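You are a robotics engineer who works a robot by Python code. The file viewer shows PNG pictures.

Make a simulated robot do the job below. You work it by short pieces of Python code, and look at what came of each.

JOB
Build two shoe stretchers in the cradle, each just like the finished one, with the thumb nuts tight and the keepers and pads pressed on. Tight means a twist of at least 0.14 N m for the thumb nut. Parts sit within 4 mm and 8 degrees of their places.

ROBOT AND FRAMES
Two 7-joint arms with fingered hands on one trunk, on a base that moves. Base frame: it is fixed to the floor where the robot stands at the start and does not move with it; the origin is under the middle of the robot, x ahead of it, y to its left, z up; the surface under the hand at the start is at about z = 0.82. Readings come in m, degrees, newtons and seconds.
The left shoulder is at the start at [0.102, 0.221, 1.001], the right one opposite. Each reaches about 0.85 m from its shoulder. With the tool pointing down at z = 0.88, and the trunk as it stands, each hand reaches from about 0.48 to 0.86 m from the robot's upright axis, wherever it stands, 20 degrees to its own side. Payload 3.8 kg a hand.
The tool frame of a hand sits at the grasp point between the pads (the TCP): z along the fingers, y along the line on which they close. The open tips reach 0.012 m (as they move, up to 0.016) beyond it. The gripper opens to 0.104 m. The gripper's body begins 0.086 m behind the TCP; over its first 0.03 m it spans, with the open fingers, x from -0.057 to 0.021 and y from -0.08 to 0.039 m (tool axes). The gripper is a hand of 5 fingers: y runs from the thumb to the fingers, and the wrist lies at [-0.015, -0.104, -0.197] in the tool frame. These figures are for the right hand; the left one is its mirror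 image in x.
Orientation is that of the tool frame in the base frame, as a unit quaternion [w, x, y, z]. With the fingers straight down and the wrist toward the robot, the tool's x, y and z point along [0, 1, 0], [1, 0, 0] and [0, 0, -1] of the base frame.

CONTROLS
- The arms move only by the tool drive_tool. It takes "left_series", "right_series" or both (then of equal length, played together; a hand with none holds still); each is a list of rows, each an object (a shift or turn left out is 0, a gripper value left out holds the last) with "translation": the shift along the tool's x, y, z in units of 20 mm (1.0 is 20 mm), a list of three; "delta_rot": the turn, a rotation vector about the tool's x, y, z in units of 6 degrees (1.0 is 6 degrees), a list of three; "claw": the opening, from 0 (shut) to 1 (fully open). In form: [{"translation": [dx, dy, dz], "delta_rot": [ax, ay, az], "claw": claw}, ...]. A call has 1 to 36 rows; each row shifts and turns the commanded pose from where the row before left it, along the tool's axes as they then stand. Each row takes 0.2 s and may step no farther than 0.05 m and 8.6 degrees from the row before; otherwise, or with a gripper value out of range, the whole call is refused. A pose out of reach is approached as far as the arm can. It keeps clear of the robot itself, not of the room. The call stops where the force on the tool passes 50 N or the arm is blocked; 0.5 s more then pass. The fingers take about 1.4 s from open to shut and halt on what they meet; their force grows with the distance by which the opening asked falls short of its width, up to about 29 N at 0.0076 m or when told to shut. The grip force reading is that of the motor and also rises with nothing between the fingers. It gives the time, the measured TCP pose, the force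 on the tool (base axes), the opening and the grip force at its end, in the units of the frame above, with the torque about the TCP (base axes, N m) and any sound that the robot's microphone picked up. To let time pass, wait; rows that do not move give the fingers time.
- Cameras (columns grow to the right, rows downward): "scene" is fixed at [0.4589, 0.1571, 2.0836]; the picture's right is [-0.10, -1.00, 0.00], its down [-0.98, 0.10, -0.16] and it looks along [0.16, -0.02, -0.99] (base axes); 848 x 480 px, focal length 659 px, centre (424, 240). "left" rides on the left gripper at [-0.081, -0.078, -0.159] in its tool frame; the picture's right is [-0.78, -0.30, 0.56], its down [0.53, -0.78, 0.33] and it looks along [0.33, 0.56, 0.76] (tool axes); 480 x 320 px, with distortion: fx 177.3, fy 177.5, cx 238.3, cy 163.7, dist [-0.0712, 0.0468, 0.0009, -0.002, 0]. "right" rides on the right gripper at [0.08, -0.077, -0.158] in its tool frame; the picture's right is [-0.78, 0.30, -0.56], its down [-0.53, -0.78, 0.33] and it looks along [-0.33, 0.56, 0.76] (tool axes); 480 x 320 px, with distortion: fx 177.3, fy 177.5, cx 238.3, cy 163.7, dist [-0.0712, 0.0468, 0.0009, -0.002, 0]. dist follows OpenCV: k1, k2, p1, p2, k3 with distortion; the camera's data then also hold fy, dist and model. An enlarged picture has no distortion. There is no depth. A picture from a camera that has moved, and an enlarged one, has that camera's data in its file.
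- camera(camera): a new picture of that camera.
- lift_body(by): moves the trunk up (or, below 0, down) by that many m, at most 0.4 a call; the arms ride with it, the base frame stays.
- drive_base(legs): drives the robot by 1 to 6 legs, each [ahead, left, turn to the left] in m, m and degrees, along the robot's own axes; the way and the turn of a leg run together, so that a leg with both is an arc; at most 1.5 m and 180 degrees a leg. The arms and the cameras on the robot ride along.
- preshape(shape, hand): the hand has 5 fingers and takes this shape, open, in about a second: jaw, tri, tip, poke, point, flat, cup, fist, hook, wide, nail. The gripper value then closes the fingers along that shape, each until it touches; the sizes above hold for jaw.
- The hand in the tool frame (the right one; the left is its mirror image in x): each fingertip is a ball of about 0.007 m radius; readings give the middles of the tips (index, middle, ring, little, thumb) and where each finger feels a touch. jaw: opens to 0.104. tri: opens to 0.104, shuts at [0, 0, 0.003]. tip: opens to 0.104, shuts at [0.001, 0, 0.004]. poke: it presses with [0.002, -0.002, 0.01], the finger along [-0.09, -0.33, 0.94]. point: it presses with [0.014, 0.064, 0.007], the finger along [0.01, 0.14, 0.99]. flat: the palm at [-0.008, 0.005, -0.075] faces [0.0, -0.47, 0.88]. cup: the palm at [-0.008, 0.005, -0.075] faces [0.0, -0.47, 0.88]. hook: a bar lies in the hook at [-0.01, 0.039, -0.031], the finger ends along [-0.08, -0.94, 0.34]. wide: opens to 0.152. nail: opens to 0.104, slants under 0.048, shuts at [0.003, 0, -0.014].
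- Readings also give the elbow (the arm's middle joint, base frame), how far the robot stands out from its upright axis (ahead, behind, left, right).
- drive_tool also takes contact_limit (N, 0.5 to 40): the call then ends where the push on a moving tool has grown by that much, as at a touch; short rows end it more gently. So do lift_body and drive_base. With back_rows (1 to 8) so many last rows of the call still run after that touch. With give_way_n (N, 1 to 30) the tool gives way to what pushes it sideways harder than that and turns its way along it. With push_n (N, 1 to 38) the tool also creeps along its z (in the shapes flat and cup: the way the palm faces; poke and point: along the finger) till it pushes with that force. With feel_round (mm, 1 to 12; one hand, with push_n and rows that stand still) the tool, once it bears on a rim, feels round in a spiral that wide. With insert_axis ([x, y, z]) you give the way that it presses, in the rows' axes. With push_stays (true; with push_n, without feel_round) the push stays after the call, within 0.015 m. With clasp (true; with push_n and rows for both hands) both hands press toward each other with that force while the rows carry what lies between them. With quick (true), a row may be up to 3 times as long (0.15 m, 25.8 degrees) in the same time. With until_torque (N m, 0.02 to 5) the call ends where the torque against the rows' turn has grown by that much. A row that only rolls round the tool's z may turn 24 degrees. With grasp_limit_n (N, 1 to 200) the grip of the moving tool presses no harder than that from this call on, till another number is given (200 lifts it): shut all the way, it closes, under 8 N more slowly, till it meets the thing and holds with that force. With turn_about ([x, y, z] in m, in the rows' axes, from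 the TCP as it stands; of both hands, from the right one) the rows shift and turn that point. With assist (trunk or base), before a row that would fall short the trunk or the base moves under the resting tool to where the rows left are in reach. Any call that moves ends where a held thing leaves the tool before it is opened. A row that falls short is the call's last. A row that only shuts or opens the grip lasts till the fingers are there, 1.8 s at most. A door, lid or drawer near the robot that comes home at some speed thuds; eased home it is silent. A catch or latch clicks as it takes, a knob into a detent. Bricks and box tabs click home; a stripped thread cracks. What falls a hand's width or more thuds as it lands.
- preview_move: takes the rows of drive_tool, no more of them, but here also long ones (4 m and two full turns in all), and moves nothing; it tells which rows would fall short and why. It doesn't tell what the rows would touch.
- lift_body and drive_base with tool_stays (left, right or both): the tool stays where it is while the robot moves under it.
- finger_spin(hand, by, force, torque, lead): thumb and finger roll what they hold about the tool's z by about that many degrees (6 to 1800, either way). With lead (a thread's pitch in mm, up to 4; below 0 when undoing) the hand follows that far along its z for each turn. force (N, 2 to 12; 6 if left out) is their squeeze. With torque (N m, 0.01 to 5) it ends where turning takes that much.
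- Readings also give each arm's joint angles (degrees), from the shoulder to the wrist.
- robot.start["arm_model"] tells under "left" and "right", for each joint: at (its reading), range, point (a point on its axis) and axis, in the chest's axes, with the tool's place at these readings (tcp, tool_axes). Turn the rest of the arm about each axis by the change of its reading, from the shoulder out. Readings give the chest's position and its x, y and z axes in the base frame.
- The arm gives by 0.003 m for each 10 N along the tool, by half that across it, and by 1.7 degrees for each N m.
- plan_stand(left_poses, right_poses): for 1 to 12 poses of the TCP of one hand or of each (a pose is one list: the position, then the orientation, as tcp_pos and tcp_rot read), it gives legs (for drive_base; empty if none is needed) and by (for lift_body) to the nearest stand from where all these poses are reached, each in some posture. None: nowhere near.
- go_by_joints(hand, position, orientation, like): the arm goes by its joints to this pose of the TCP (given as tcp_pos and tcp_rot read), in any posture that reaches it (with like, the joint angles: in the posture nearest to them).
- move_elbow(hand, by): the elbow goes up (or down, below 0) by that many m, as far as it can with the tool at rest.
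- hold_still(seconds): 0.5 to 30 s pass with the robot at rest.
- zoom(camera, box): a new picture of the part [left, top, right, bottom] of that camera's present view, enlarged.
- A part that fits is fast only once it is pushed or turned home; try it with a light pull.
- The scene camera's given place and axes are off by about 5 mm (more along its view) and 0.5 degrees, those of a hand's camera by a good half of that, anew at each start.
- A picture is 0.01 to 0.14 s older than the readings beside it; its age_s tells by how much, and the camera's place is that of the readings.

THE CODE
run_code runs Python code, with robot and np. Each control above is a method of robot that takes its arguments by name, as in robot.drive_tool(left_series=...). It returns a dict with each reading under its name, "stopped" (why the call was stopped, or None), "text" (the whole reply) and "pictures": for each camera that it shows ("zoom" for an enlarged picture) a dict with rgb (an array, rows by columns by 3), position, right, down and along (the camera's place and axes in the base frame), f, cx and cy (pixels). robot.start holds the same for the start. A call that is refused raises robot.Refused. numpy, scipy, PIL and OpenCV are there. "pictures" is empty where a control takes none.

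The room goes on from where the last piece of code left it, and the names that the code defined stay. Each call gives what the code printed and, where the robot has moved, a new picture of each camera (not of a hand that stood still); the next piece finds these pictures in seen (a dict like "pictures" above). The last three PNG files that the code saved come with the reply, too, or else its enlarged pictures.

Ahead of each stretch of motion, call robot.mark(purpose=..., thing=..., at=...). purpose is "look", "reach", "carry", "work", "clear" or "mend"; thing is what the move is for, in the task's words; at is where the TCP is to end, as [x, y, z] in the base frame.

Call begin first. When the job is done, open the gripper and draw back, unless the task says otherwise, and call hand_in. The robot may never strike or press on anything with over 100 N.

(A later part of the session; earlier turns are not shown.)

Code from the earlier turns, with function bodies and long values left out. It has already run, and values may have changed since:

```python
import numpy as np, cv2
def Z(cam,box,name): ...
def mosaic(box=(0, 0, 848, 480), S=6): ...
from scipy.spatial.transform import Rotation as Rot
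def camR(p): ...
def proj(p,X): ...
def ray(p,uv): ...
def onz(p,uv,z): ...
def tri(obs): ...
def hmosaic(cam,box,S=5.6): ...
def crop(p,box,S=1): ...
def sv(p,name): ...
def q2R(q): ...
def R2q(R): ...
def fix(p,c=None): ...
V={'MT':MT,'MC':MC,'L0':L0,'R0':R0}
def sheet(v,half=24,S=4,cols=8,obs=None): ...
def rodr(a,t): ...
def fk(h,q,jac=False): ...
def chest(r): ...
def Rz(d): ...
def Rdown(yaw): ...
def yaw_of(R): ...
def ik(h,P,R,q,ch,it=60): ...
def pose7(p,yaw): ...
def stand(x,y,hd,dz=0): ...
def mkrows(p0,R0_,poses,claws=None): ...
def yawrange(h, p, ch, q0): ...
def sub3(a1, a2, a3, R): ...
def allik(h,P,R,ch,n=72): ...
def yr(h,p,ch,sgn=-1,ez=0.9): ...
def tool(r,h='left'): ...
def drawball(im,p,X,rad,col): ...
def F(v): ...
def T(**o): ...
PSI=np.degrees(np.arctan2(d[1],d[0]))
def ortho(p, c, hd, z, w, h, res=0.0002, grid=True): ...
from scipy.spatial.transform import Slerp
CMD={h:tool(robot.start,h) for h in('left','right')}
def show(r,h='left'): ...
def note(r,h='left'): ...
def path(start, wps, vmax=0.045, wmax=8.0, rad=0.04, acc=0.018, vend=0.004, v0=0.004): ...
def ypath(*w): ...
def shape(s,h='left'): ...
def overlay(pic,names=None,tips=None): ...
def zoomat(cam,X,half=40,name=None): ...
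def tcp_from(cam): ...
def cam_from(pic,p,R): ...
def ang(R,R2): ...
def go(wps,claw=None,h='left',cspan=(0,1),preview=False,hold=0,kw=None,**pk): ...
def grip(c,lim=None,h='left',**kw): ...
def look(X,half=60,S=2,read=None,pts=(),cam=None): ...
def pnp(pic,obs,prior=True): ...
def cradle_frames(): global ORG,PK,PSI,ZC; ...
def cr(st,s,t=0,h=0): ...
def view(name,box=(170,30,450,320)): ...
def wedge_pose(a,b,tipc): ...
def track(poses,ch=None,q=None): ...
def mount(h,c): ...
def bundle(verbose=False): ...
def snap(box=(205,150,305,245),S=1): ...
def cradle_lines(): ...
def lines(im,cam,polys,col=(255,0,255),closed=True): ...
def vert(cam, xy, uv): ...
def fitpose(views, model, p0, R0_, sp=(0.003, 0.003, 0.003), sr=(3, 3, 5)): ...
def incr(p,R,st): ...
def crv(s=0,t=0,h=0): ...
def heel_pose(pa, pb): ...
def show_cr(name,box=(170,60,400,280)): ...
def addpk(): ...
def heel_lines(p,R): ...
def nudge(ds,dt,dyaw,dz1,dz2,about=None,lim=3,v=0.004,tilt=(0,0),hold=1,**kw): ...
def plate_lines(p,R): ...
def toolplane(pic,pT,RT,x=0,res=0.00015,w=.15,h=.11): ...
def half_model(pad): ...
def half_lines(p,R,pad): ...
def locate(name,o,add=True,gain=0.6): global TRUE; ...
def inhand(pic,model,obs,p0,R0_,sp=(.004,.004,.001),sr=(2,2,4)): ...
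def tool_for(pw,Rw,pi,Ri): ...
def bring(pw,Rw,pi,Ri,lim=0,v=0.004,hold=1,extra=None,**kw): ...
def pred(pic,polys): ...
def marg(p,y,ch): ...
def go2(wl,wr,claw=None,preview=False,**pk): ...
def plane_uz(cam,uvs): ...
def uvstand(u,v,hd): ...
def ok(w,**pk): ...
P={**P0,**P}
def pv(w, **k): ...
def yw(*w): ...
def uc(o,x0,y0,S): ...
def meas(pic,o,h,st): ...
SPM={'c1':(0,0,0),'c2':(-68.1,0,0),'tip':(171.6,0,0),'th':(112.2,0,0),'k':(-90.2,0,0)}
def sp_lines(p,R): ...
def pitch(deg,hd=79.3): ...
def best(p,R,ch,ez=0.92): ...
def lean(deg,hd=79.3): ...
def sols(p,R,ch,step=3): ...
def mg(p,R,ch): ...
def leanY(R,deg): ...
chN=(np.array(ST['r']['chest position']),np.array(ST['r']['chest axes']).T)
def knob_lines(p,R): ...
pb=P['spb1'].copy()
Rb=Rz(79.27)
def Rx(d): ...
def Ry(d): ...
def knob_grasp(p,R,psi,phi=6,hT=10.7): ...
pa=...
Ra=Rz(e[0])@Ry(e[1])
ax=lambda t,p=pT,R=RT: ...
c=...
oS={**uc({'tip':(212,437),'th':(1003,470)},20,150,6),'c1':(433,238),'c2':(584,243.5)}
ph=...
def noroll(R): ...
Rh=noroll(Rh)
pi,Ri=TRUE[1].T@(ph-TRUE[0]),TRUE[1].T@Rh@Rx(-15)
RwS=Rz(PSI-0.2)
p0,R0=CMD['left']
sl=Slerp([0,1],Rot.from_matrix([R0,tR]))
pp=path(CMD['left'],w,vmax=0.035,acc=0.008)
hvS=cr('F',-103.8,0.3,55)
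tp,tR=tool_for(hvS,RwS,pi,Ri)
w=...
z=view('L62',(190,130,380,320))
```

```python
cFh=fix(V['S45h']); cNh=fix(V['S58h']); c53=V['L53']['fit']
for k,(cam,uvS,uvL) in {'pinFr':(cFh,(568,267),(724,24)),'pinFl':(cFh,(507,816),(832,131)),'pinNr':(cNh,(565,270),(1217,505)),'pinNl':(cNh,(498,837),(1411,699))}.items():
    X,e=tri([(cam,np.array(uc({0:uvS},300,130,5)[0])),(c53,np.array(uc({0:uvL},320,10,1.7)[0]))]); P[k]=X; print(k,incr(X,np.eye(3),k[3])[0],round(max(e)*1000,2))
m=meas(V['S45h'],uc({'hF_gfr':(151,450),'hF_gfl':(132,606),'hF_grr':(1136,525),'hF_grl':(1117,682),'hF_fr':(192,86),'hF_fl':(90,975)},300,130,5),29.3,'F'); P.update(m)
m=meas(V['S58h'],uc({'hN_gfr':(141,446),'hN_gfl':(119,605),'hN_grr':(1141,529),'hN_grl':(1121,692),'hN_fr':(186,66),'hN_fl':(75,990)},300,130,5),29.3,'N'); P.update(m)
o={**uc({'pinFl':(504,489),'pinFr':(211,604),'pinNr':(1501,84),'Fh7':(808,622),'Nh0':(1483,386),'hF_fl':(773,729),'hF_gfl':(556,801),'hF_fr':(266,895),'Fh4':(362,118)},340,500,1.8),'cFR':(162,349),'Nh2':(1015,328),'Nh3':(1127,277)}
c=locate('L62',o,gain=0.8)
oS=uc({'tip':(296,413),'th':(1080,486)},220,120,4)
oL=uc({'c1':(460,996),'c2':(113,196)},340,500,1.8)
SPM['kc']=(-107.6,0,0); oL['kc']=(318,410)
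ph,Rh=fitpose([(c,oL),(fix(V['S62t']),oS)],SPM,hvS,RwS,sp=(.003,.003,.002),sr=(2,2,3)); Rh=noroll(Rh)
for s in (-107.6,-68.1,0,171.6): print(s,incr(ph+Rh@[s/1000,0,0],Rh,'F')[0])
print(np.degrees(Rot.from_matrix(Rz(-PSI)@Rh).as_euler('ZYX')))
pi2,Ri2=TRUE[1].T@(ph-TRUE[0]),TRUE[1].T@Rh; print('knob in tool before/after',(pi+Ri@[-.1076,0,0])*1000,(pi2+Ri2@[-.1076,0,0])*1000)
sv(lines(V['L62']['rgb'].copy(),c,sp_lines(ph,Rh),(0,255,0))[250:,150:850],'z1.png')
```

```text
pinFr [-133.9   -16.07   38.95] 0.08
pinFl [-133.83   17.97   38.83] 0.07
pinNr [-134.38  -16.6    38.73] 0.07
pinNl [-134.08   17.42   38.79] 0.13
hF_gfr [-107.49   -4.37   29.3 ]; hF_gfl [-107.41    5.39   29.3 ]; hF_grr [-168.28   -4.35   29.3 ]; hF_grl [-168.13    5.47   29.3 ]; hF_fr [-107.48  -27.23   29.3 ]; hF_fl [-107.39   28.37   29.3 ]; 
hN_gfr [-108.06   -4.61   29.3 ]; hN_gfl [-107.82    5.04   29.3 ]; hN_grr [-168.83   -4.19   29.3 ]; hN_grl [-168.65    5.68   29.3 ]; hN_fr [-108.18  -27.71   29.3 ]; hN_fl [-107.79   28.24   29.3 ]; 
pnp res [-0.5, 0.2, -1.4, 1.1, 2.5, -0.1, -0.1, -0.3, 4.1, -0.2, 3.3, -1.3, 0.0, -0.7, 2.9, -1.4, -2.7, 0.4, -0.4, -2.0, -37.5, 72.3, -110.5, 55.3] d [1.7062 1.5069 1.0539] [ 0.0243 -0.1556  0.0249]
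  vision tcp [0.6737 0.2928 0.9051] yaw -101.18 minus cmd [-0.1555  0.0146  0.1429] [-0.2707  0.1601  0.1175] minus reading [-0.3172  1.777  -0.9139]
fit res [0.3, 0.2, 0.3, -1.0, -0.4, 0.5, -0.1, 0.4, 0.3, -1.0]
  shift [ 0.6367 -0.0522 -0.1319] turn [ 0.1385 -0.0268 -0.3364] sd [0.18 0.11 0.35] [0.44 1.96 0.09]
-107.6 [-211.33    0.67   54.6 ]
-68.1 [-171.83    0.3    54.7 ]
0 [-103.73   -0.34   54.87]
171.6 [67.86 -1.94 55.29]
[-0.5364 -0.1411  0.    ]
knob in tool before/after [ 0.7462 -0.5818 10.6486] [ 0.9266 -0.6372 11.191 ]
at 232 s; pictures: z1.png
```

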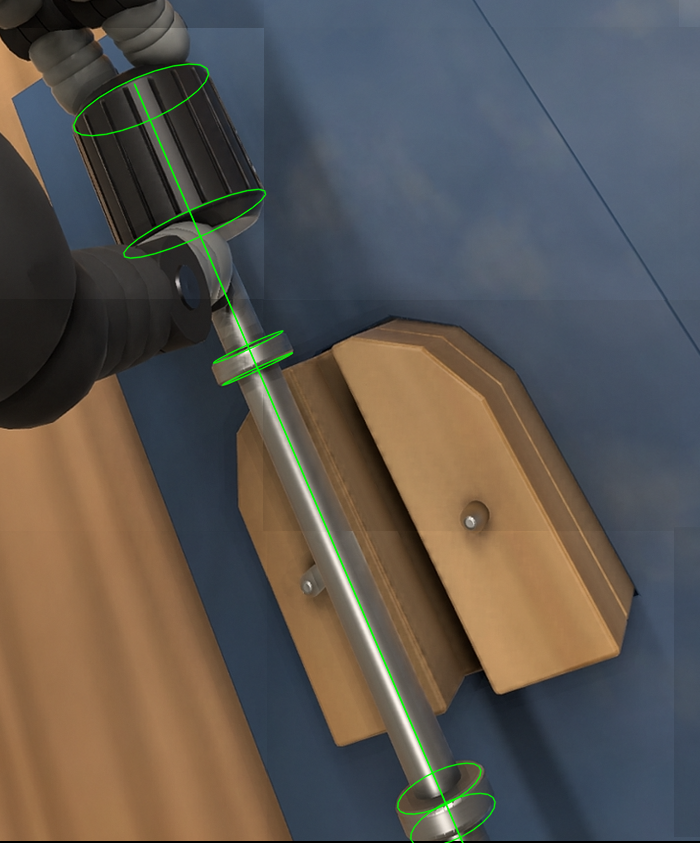

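```python
for k,(cam,uvS,uvL) in {'hF_fl':(cFh,(90,975),(733,310)),'hF_fr':(cFh,(192,86),(573,129)),'hF_gfl':(cFh,(132,606),(660,231)),'hN_fl':(cNh,(75,990),(1255,915)),'hN_fr':(cNh,(186,66),(981,597)),'hN_gfl':(cNh,(119,605),(1131,771))}.items():
    X,e=tri([(cam,np.array(uc({0:uvS},300,130,5)[0])),(c53,np.array(uc({0:uvL},320,10,1.7)[0]))]); P[k]=X; print(k,incr(X,np.eye(3),k[1])[0],round(max(e)*1000,2))
o={**uc({'pinFl':(504,489),'pinFr':(211,604),'pinNr':(1501,84),'Fh7':(808,622),'Nh0':(1483,386),'hF_fl':(773,729),'hF_gfl':(556,801),'hF_fr':(266,895),'Fh4':(362,118)},340,500,1.8),'cFR':(162,349)}
c=locate('L62',o,gain=0.7)
ph,Rh=fitpose([(c,oL),(fix(V['S62t']),oS)],SPM,hvS,RwS,sp=(.003,.003,.002),sr=(2,2,3)); Rh=noroll(Rh)
for s in (-107.6,-68.1,0,171.6): print(s,incr(ph+Rh@[s/1000,0,0],Rh,'F')[0])
print(np.degrees(Rot.from_matrix(Rz(-PSI)@Rh).as_euler('ZYX')))
pi2,Ri2=TRUE[1].T@(ph-TRUE[0]),TRUE[1].T@Rh
print('wedge top check',tri([(fix(V['S45']),np.array(uc({0:(291,385)},250,110,3.5)[0])),(V['L41']['fit'],np.array(uc({0:(308,1074)},300,340,2.5)[0]))])[0]-ORG['F'])
```

```text
hF_fl [-108.09   28.75   31.09] 0.31
hF_fr [-107.83  -26.9    31.69] 0.21
hF_gfl [-107.78    5.65   31.33] 0.1
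hN_fl [-108.52   28.39   32.21] 0.09
hN_fr [-108.64  -27.59   31.41] 0.04
hN_gfl [-108.52    5.21   32.13] 0.06
pnp res [0.3, 0.0, 0.1, 0.7, -0.4, 1.1, -0.7, -1.0, 0.9, -0.4, 1.8, -3.7, -1.6, 0.2, 0.5, 0.8, -2.2, 1.1, 0.6, -0.9] d [0.7436 1.0501 0.2635] [ 0.025  -0.0157 -0.018 ]
  vision tcp [0.6735 0.2926 0.9061] yaw -101.20 minus cmd [-0.2149 -0.1802  1.0263] [0.0306 0.1511 0.0301] minus reading [-0.501   1.5938  0.0838]
fit res [0.5, -0.0, 0.3, -0.8, -0.6, 0.5, -0.2, 0.3, 0.1, -1.1]
  shift [ 0.4561 -0.1876  0.8089] turn [-0.0041  0.0008 -0.3766] sd [0.18 0.11 0.34] [0.44 1.96 0.09]
-107.6 [-211.49    0.9    55.82]
-68.1 [-172.      0.5    55.81]
0 [-103.9    -0.18   55.81]
171.6 [67.69 -1.91 55.8 ]
[-0.5766  0.0042  0.    ]
wedge top check [0.0182 0.068  0.0276]
at 232 s; pictures: none, as the robot has not moved
```

```python
RwS=Rz(PSI-0.34)
pw=cr('F',-104.25,0.72,45); pend=cr('F',-104.25,0.72,22)
r=bring(pw,RwS,pi2,Ri2,lim=3,v=0.005,extra=pend-pw,hold=1)
z=view('L63',(190,130,380,320)); sv(pred(z,sp_lines(pend,RwS)),'z1.png')
V['S63t']=zoomat('scene',cr('F',30,0,50),70); sv(crop(V['S63t'],(220,120,620,340),4),'z2.png')
print(tool_for(pend,RwS,pi2,Ri2)[0])
```

```text
t=233.6 stop=None p=[0.6737 0.2917 0.872 ] yaw=-101.06 tilt=9.10 F=[-0.6, -0.5, -1.4] M=[-0.06, 0.04, 0.0] w=0.0256 g=19.8
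   q | [116.3, 92.8, -85.3, 85.1, 116.6, -98.5, -78.8] | elbow | [0.3866, 0.4254, 1.0117] | left_touch: [[-0.009, 0.0151, 0.0045], [0.0092, 0.0152, 0.0043], -, -, [0.0007, -0.0202, 0.0031]] | left joints allow a turn about the tool's z of: [30.0, -160.0]
   rows 8 err mm [ 0.708  -0.625  -0.2668] deg [ 0.1044  0.0911 -0.081 ]
[0.673  0.2923 0.8723]
at 234 s; pictures: scene, left, z1.png, z2.png
```

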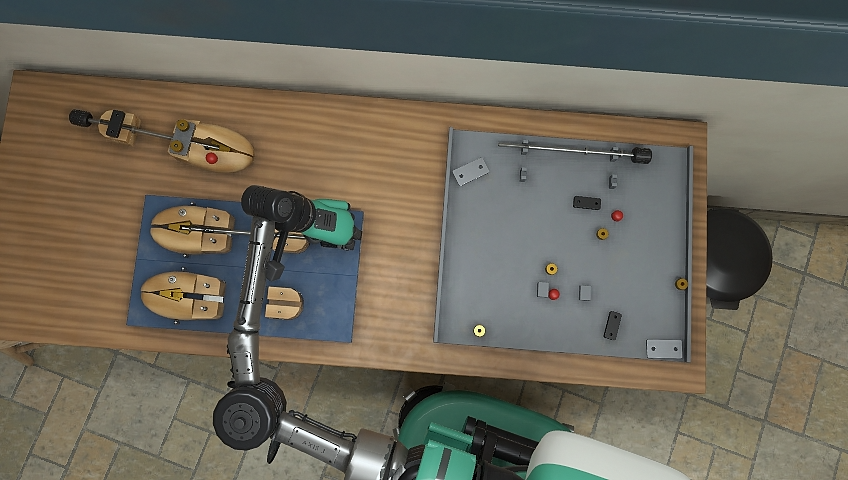

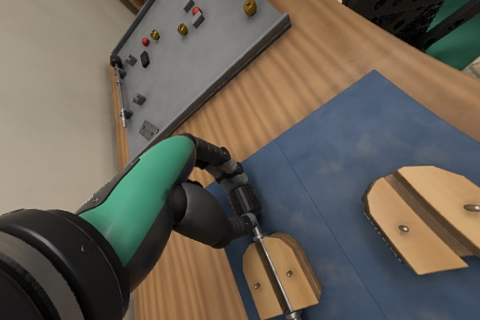

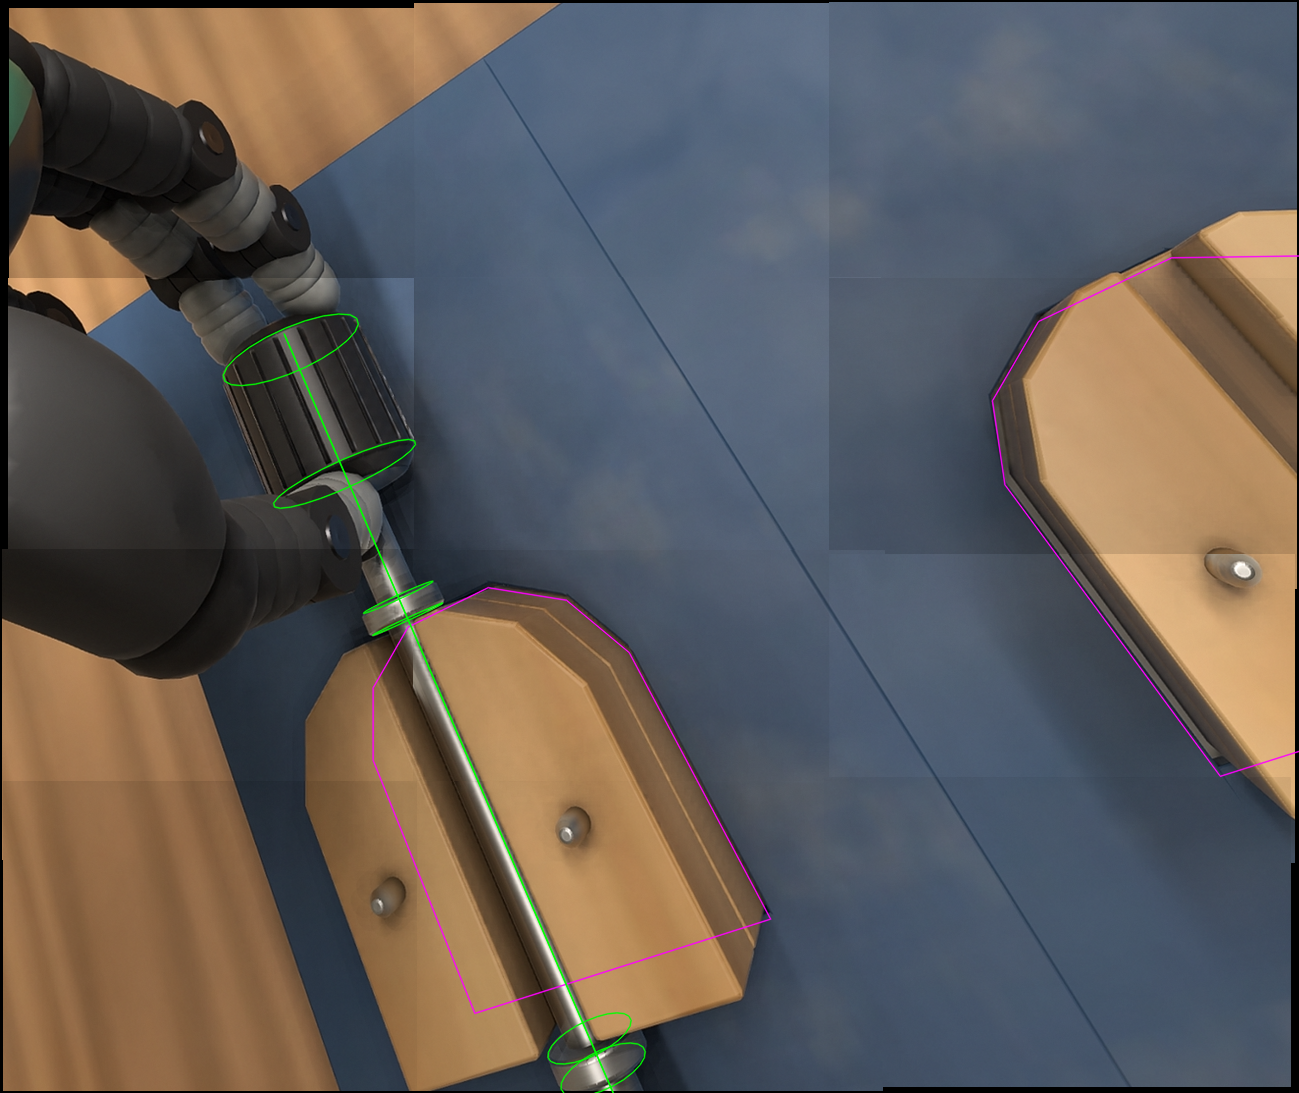

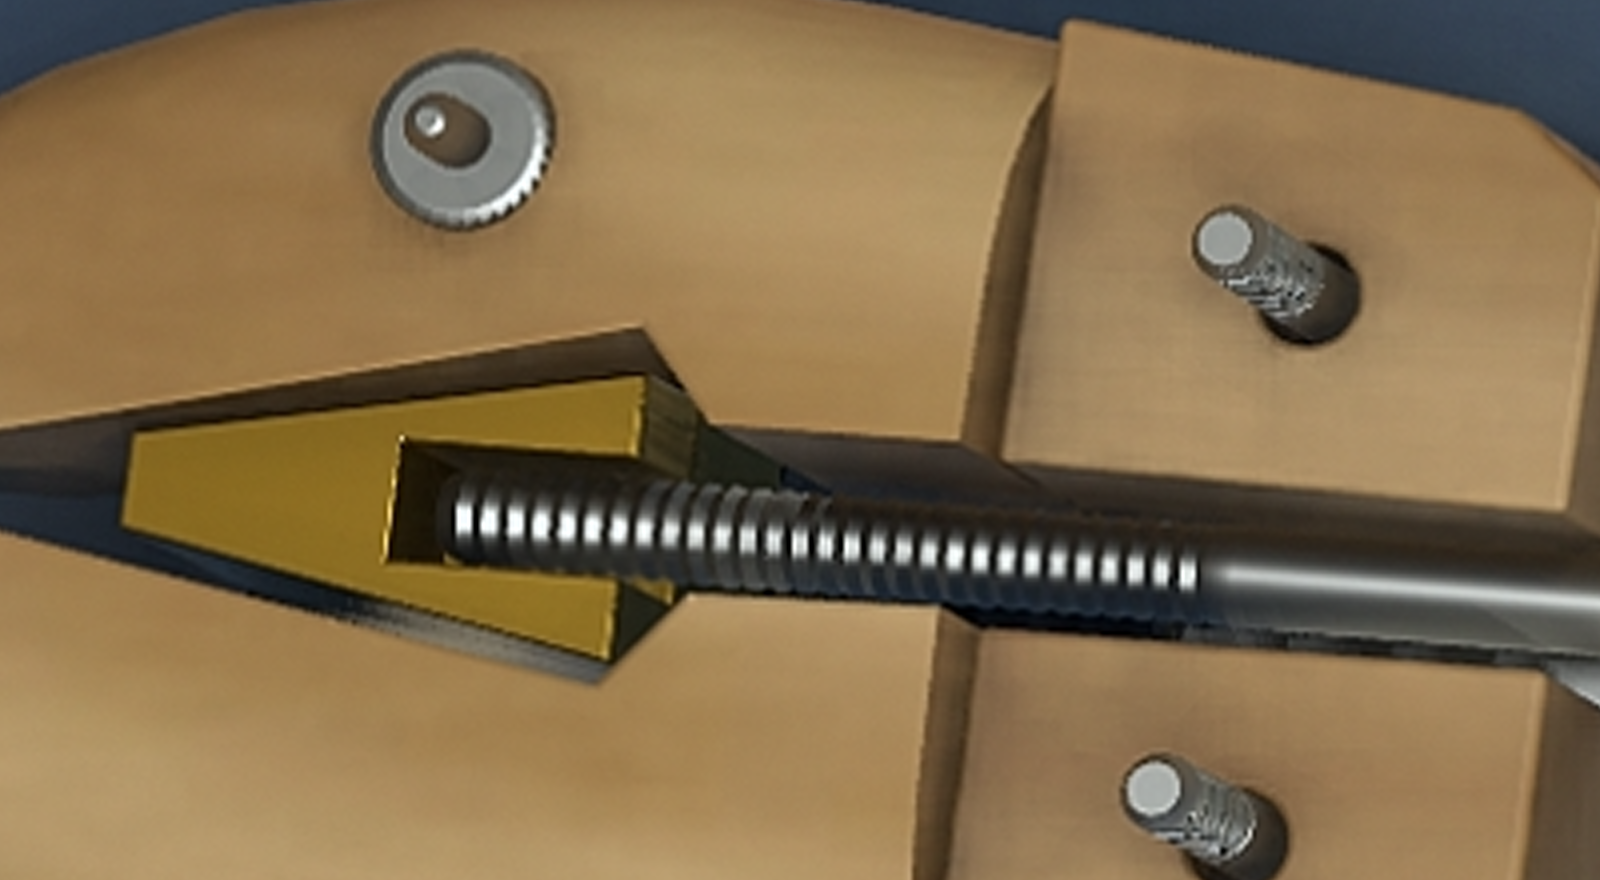

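```python
for psi in (24,27,30,33):
    g_,R_,_=knob_grasp(pb,Rb,psi,phi=12,hT=11.3); print(psi,mg(g_,R_,chN),best(g_,R_,chN)[0] if best(g_,R_,chN) else None)
gK,RK,Rs_=knob_grasp(pb,Rb,30,phi=12,hT=11.3)
r=bring(pend-[0,0,0.0018],RwS,pi2,Ri2,lim=3,v=0.002,hold=1)
robot.mark(purpose='clear',thing='spindle',at=[float(v) for v in CMD['left'][0]+[0,0,0.05]])
r=grip(0.43)
p0,R0=CMD['left']; sl=Slerp([0,1],Rot.from_matrix([R0,RK]))
w=[(p0-R0[:,2]*0.05,R0),(np.array([0.70,-0.05,0.935]),sl(0.55).as_matrix()),(gK-RK[:,2]*0.065,RK),(gK-RK[:,2]*0.028,RK)]
if ok(w+[(gK,RK)],acc=0.012):
    robot.mark(purpose='reach',thing='spindle',at=[float(v) for v in gK])
    r=go(w,hold=2,acc=0.012)
    z=view('L64',(190,110,380,310)); sv(lines(overlay(z,tips=r),fix(z),knob_lines(pb,Rb),(0,255,0)),'z1.png')
    V['S64']=zoomat('scene',cr('F',-55,0,30),110); sv(pred(V['S64'],sp_lines(cr('F',-104.25,0.72,20.5),RwS)),'z2.png')
```

```text
24 16 [113.0, -7.0, -91.0, 19.0, 98.0, -60.0, -56.0]
27 22 [112.0, -0.0, -88.0, 33.0, 90.0, -58.0, -49.0]
30 26 [112.0, 4.0, -90.0, 41.0, 86.0, -55.0, -44.0]
33 29 [112.0, 6.0, -91.0, 47.0, 82.0, -53.0, -39.0]
t=234.4 stop=None p=[0.6729 0.292  0.8704] yaw=-101.17 tilt=9.11 F=[-0.4, 0.2, -0.2] M=[0.0, -0.03, 0.03] w=0.0256 g=19.8
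   q | [116.2, 93.0, -85.4, 85.3, 116.6, -98.3, -78.9] | elbow | [0.3869, 0.4239, 1.012] | left_touch: [[-0.0092, 0.0147, 0.0045], [0.0091, 0.0145, 0.004], -, -, [0.0002, -0.0203, 0.0032]] | left joints allow a turn about the tool's z of: [30.0, -160.0]
   rows 2 err mm [-0.092  -0.325  -0.0668] deg [ 0.0944 -0.0137 -0.2037]
t=236.1 stop=None p=[0.6727 0.292  0.8703] yaw=-101.18 tilt=9.21 F=[0.2, 0.0, -0.4] M=[-0.01, 0.04, -0.01] w=0.0434 g=0.1
   q | [116.2, 93.0, -85.3, 85.3, 116.5, -98.3, -78.9] | elbow | [0.3869, 0.4239, 1.012] | left_mean force: [-0.04, 0.02, 0.11] | right_mean force: [0.13, 0.3, 0.01] | left joints allow a turn about the tool's z of: [30.0, -160.0]
   tips [[-0.0094, 0.0286, 0.0044], [0.009, 0.0291, 0.0044], [0.0003, -0.031, 0.0027]]
20 rows: every row is in reach
t=240.5 stop=None p=[ 0.7563 -0.3241  0.8765] yaw=-94.91 tilt=32.13 F=[0.1, -0.3, -0.2] M=[0.03, 0.0, -0.03] w=0.0435 g=0.0
   q | [113.1, 4.3, -87.8, 44.3, 83.4, -58.3, -40.7] | elbow | [0.5091, 0.0368, 1.0393] | left_mean force: [-0.17, 0.21, -0.21] | right_mean force: [0.06, -0.32, 0.1] | left joints allow a turn about the tool's z of: [10.0, -120.0]
   rows 21 err mm [-0.6721 -0.2948 -2.9418] deg [ 0.4888  0.0816 -0.2279]
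at 241 s; pictures: scene, left, z1.png, z2.png
```

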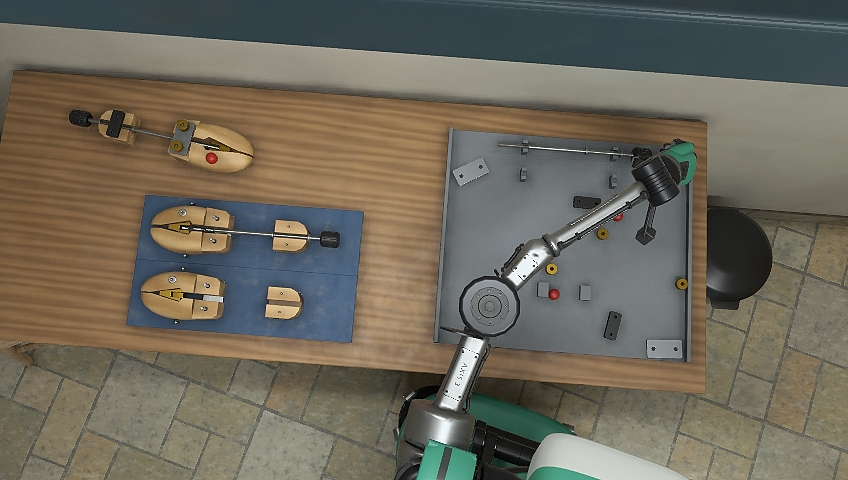

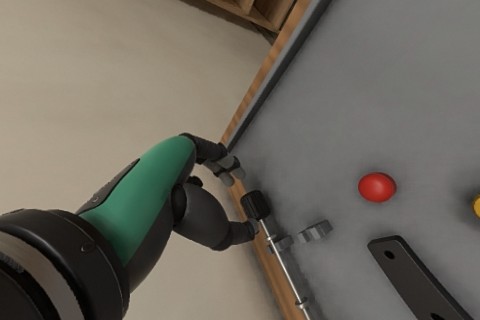

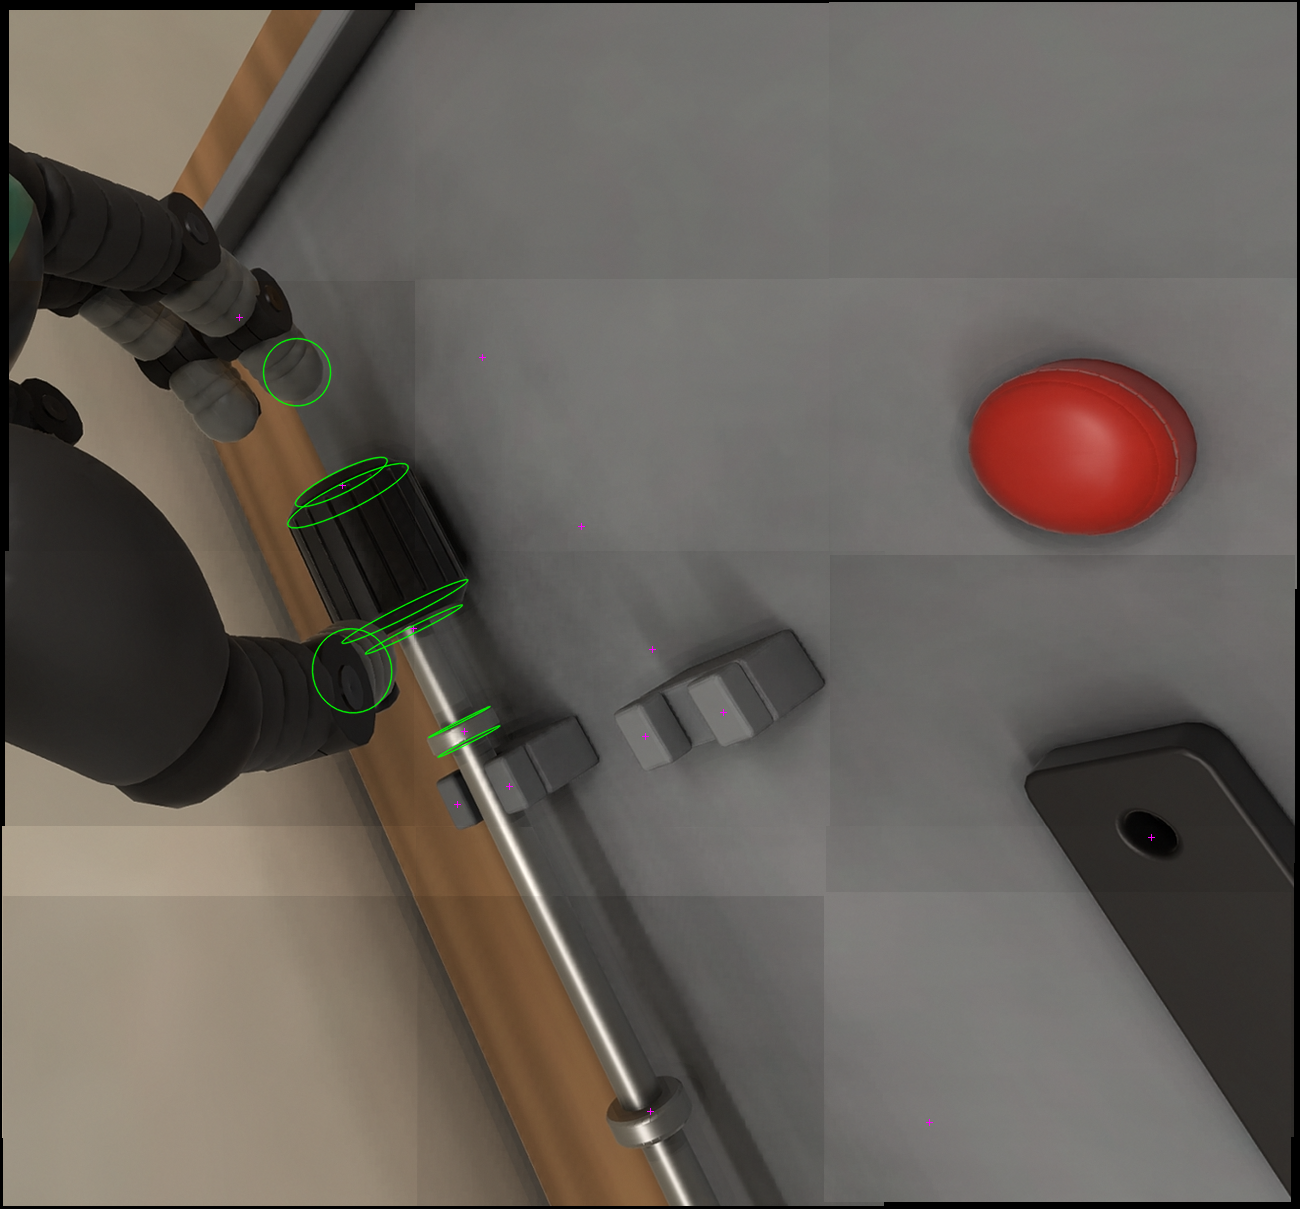

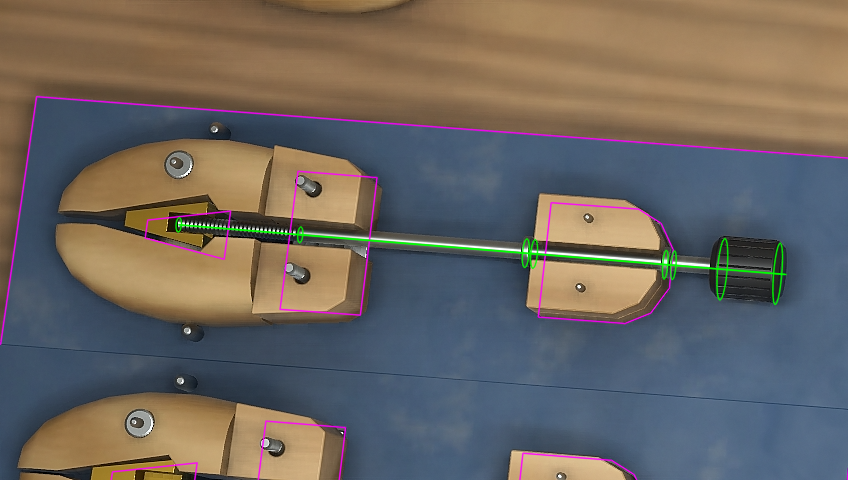

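```python
c=locate('L64',{'k1b':(1149,834),'spb2':(464,731),'spb1':(649,1111),'spfa1':(643,733),'spfa2':(721,709),'spfb2':(508,784),'spfb1':(456,801)},gain=0.8)
gK,RK,Rs_=knob_grasp(pb,Rb,30,phi=12,hT=11.5)
r=go([(gK,RK)],vmax=0.008,acc=0.003,hold=2)
z=view('L65',(190,130,380,310)); sv(lines(overlay(z,tips=r),fix(z),knob_lines(pb,Rb),(0,255,0)),'z1.png')
```

```text
pnp res [0.1, -0.3, -1.2, -1.6, 0.0, -1.1, 0.3, 0.7, 0.6, 0.7, -0.5, 0.2, 0.3, 1.0] d [ 0.5226  0.6553 -0.0465] [ 0.0572 -0.0536  0.0062]
  vision tcp [ 0.7557 -0.3235  0.8772] yaw -94.97 minus cmd [-1.314   0.3377 -2.2657] [ 0.4813 -0.0857 -0.313 ] minus reading [-0.6419  0.6325  0.676 ]
t=242.0 stop=None p=[ 0.7718 -0.3216  0.8553] yaw=-94.89 tilt=32.04 F=[0.0, -0.3, -0.2] M=[-0.03, -0.01, -0.01] w=0.0435 g=0.0
   q | [110.6, 3.1, -87.0, 39.7, 83.5, -56.1, -44.5] | elbow | [0.509, 0.0309, 1.0277] | left_mean force: [0.45, 0.15, 0.21] | right_mean force: [-0.07, -0.49, 0.09] | left joints allow a turn about the tool's z of: [10.0, -110.0]
   rows 7 err mm [ 0.3877 -0.9836 -0.5962] deg [ 0.1288  0.0944 -0.2094]
at 242 s; pictures: scene, left, z1.png
```

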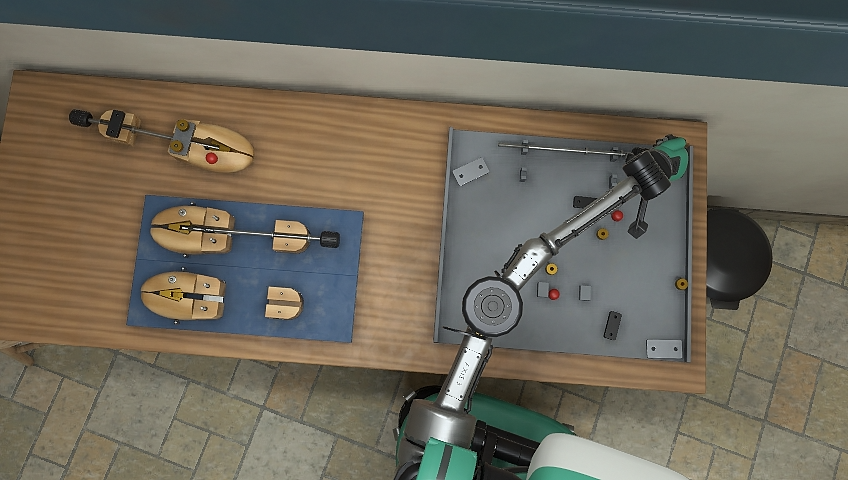

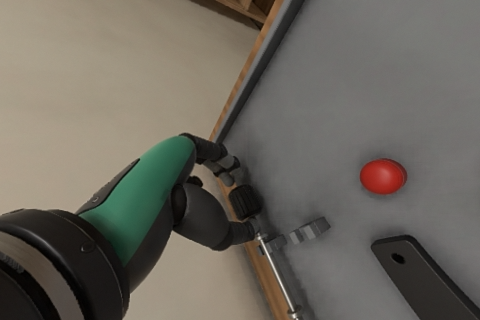

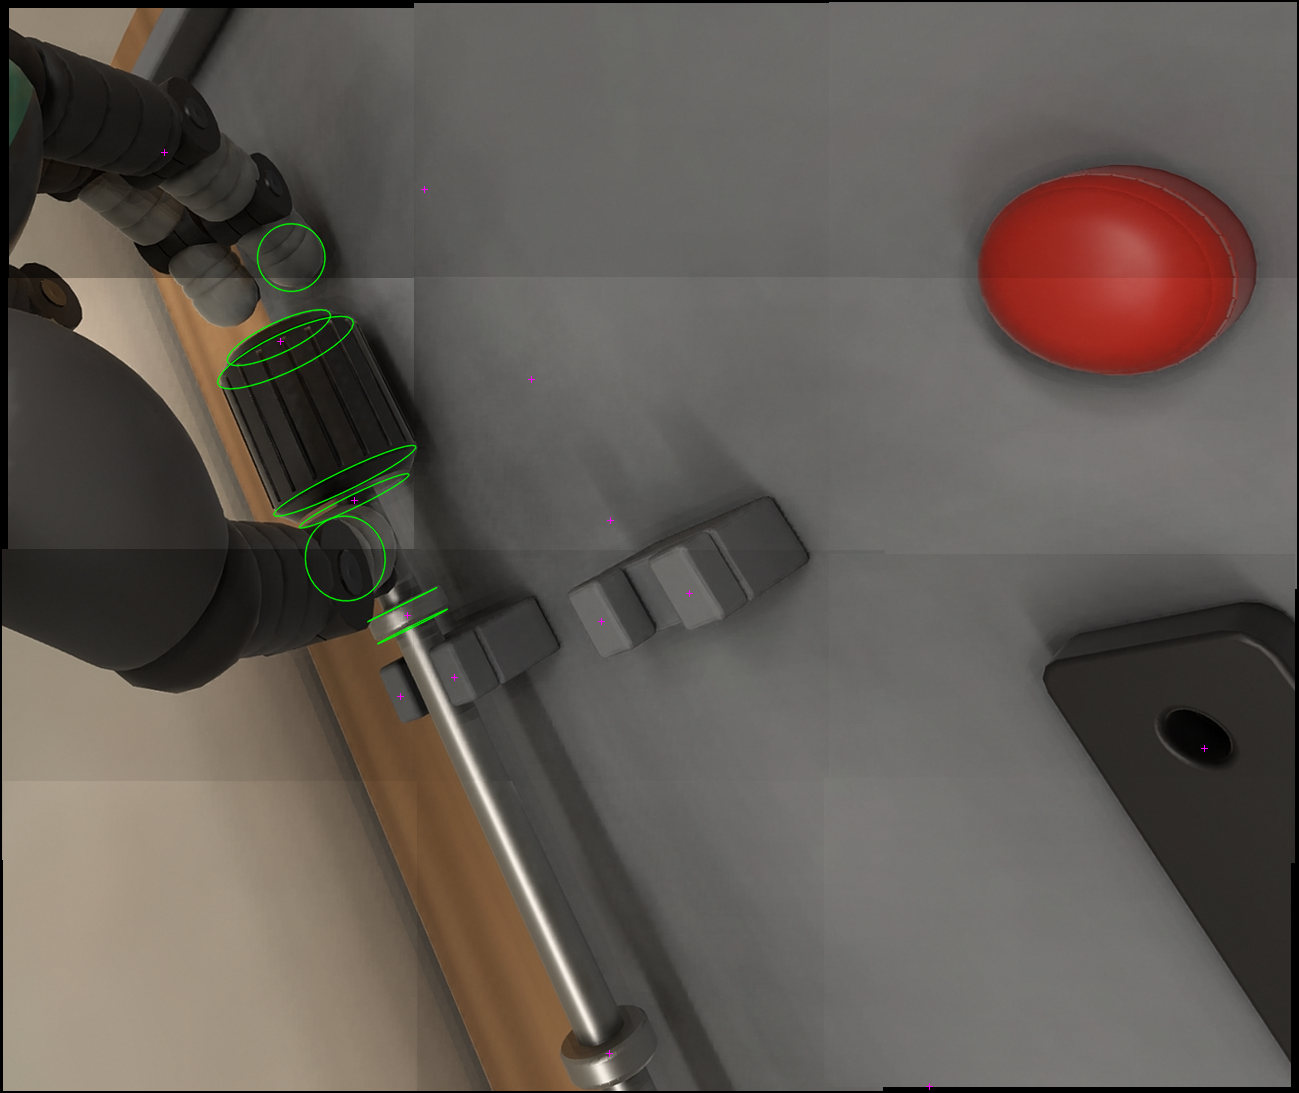

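```python
r=grip(0.0,20); tch=r.get('left_touch',[None]*5)
if all(tch[i] for i in (0,1,4)):
    robot.mark(purpose='carry',thing='spindle',at=[float(v) for v in cr('N',-214,0,30)])
    p0,R0=CMD['left']
    r=go([(p0+[-0.001,0,0.017],R0)],vmax=0.007,acc=0.004,hold=2)
z=view('L66',(190,130,380,320)); sv(overlay(z,tips=r),'z1.png')
V['S66']=zoomat('scene',P['spa1'],100); sv(V['S66'],'z2.png'); sv(crop(V['S66'],(20,40,220,170),6),'z3.png')
```

```text
t=243.1 stop=None p=[ 0.772  -0.3216  0.8551] yaw=-94.89 tilt=32.04 F=[-0.1, -0.3, -0.3] M=[-0.06, 0.01, 0.0] w=0.0278 g=20.3
   q | [110.6, 3.1, -87.0, 39.7, 83.5, -56.1, -44.5] | elbow | [0.509, 0.0309, 1.0277] | left_mean force: [0.03, 0.08, 0.46] | left_touch: [[-0.0092, 0.0143, 0.0049], [0.0088, 0.0133, 0.0054], -, -, [-0.0004, -0.0213, 0.003]] | right_mean force: [0.12, 0.22, -0.18] | left joints allow a turn about the tool's z of: [10.0, -110.0]
   tips [[-0.0089, 0.0188, 0.0037], [0.0096, 0.0191, 0.0043], [0.0, -0.027, 0.0026]]
t=244.5 stop=None p=[ 0.7703 -0.3207  0.8724] yaw=-94.96 tilt=31.87 F=[0.3, 0.2, -1.1] M=[-0.03, 0.01, -0.02] w=0.0232 g=19.9
   q | [111.9, 3.1, -86.0, 39.7, 83.7, -57.7, -44.6] | elbow | [0.507, 0.0317, 1.0332] | left_mean force: [-0.1, -0.19, -1.02] | left_touch: [[-0.0089, 0.0141, 0.0046], [0.0085, 0.0138, 0.0039], -, -, [-0.0004, -0.019, 0.0029]] | right_mean force: [-0.08, 0.27, -0.21] | left joints allow a turn about the tool's z of: [10.0, -110.0]
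   rows 5 err mm [-0.1123 -0.0836 -0.4962] deg [-0.0838  0.2188 -0.2617]
at 245 s; pictures: scene, left, z1.png, z2.png, z3.png
```

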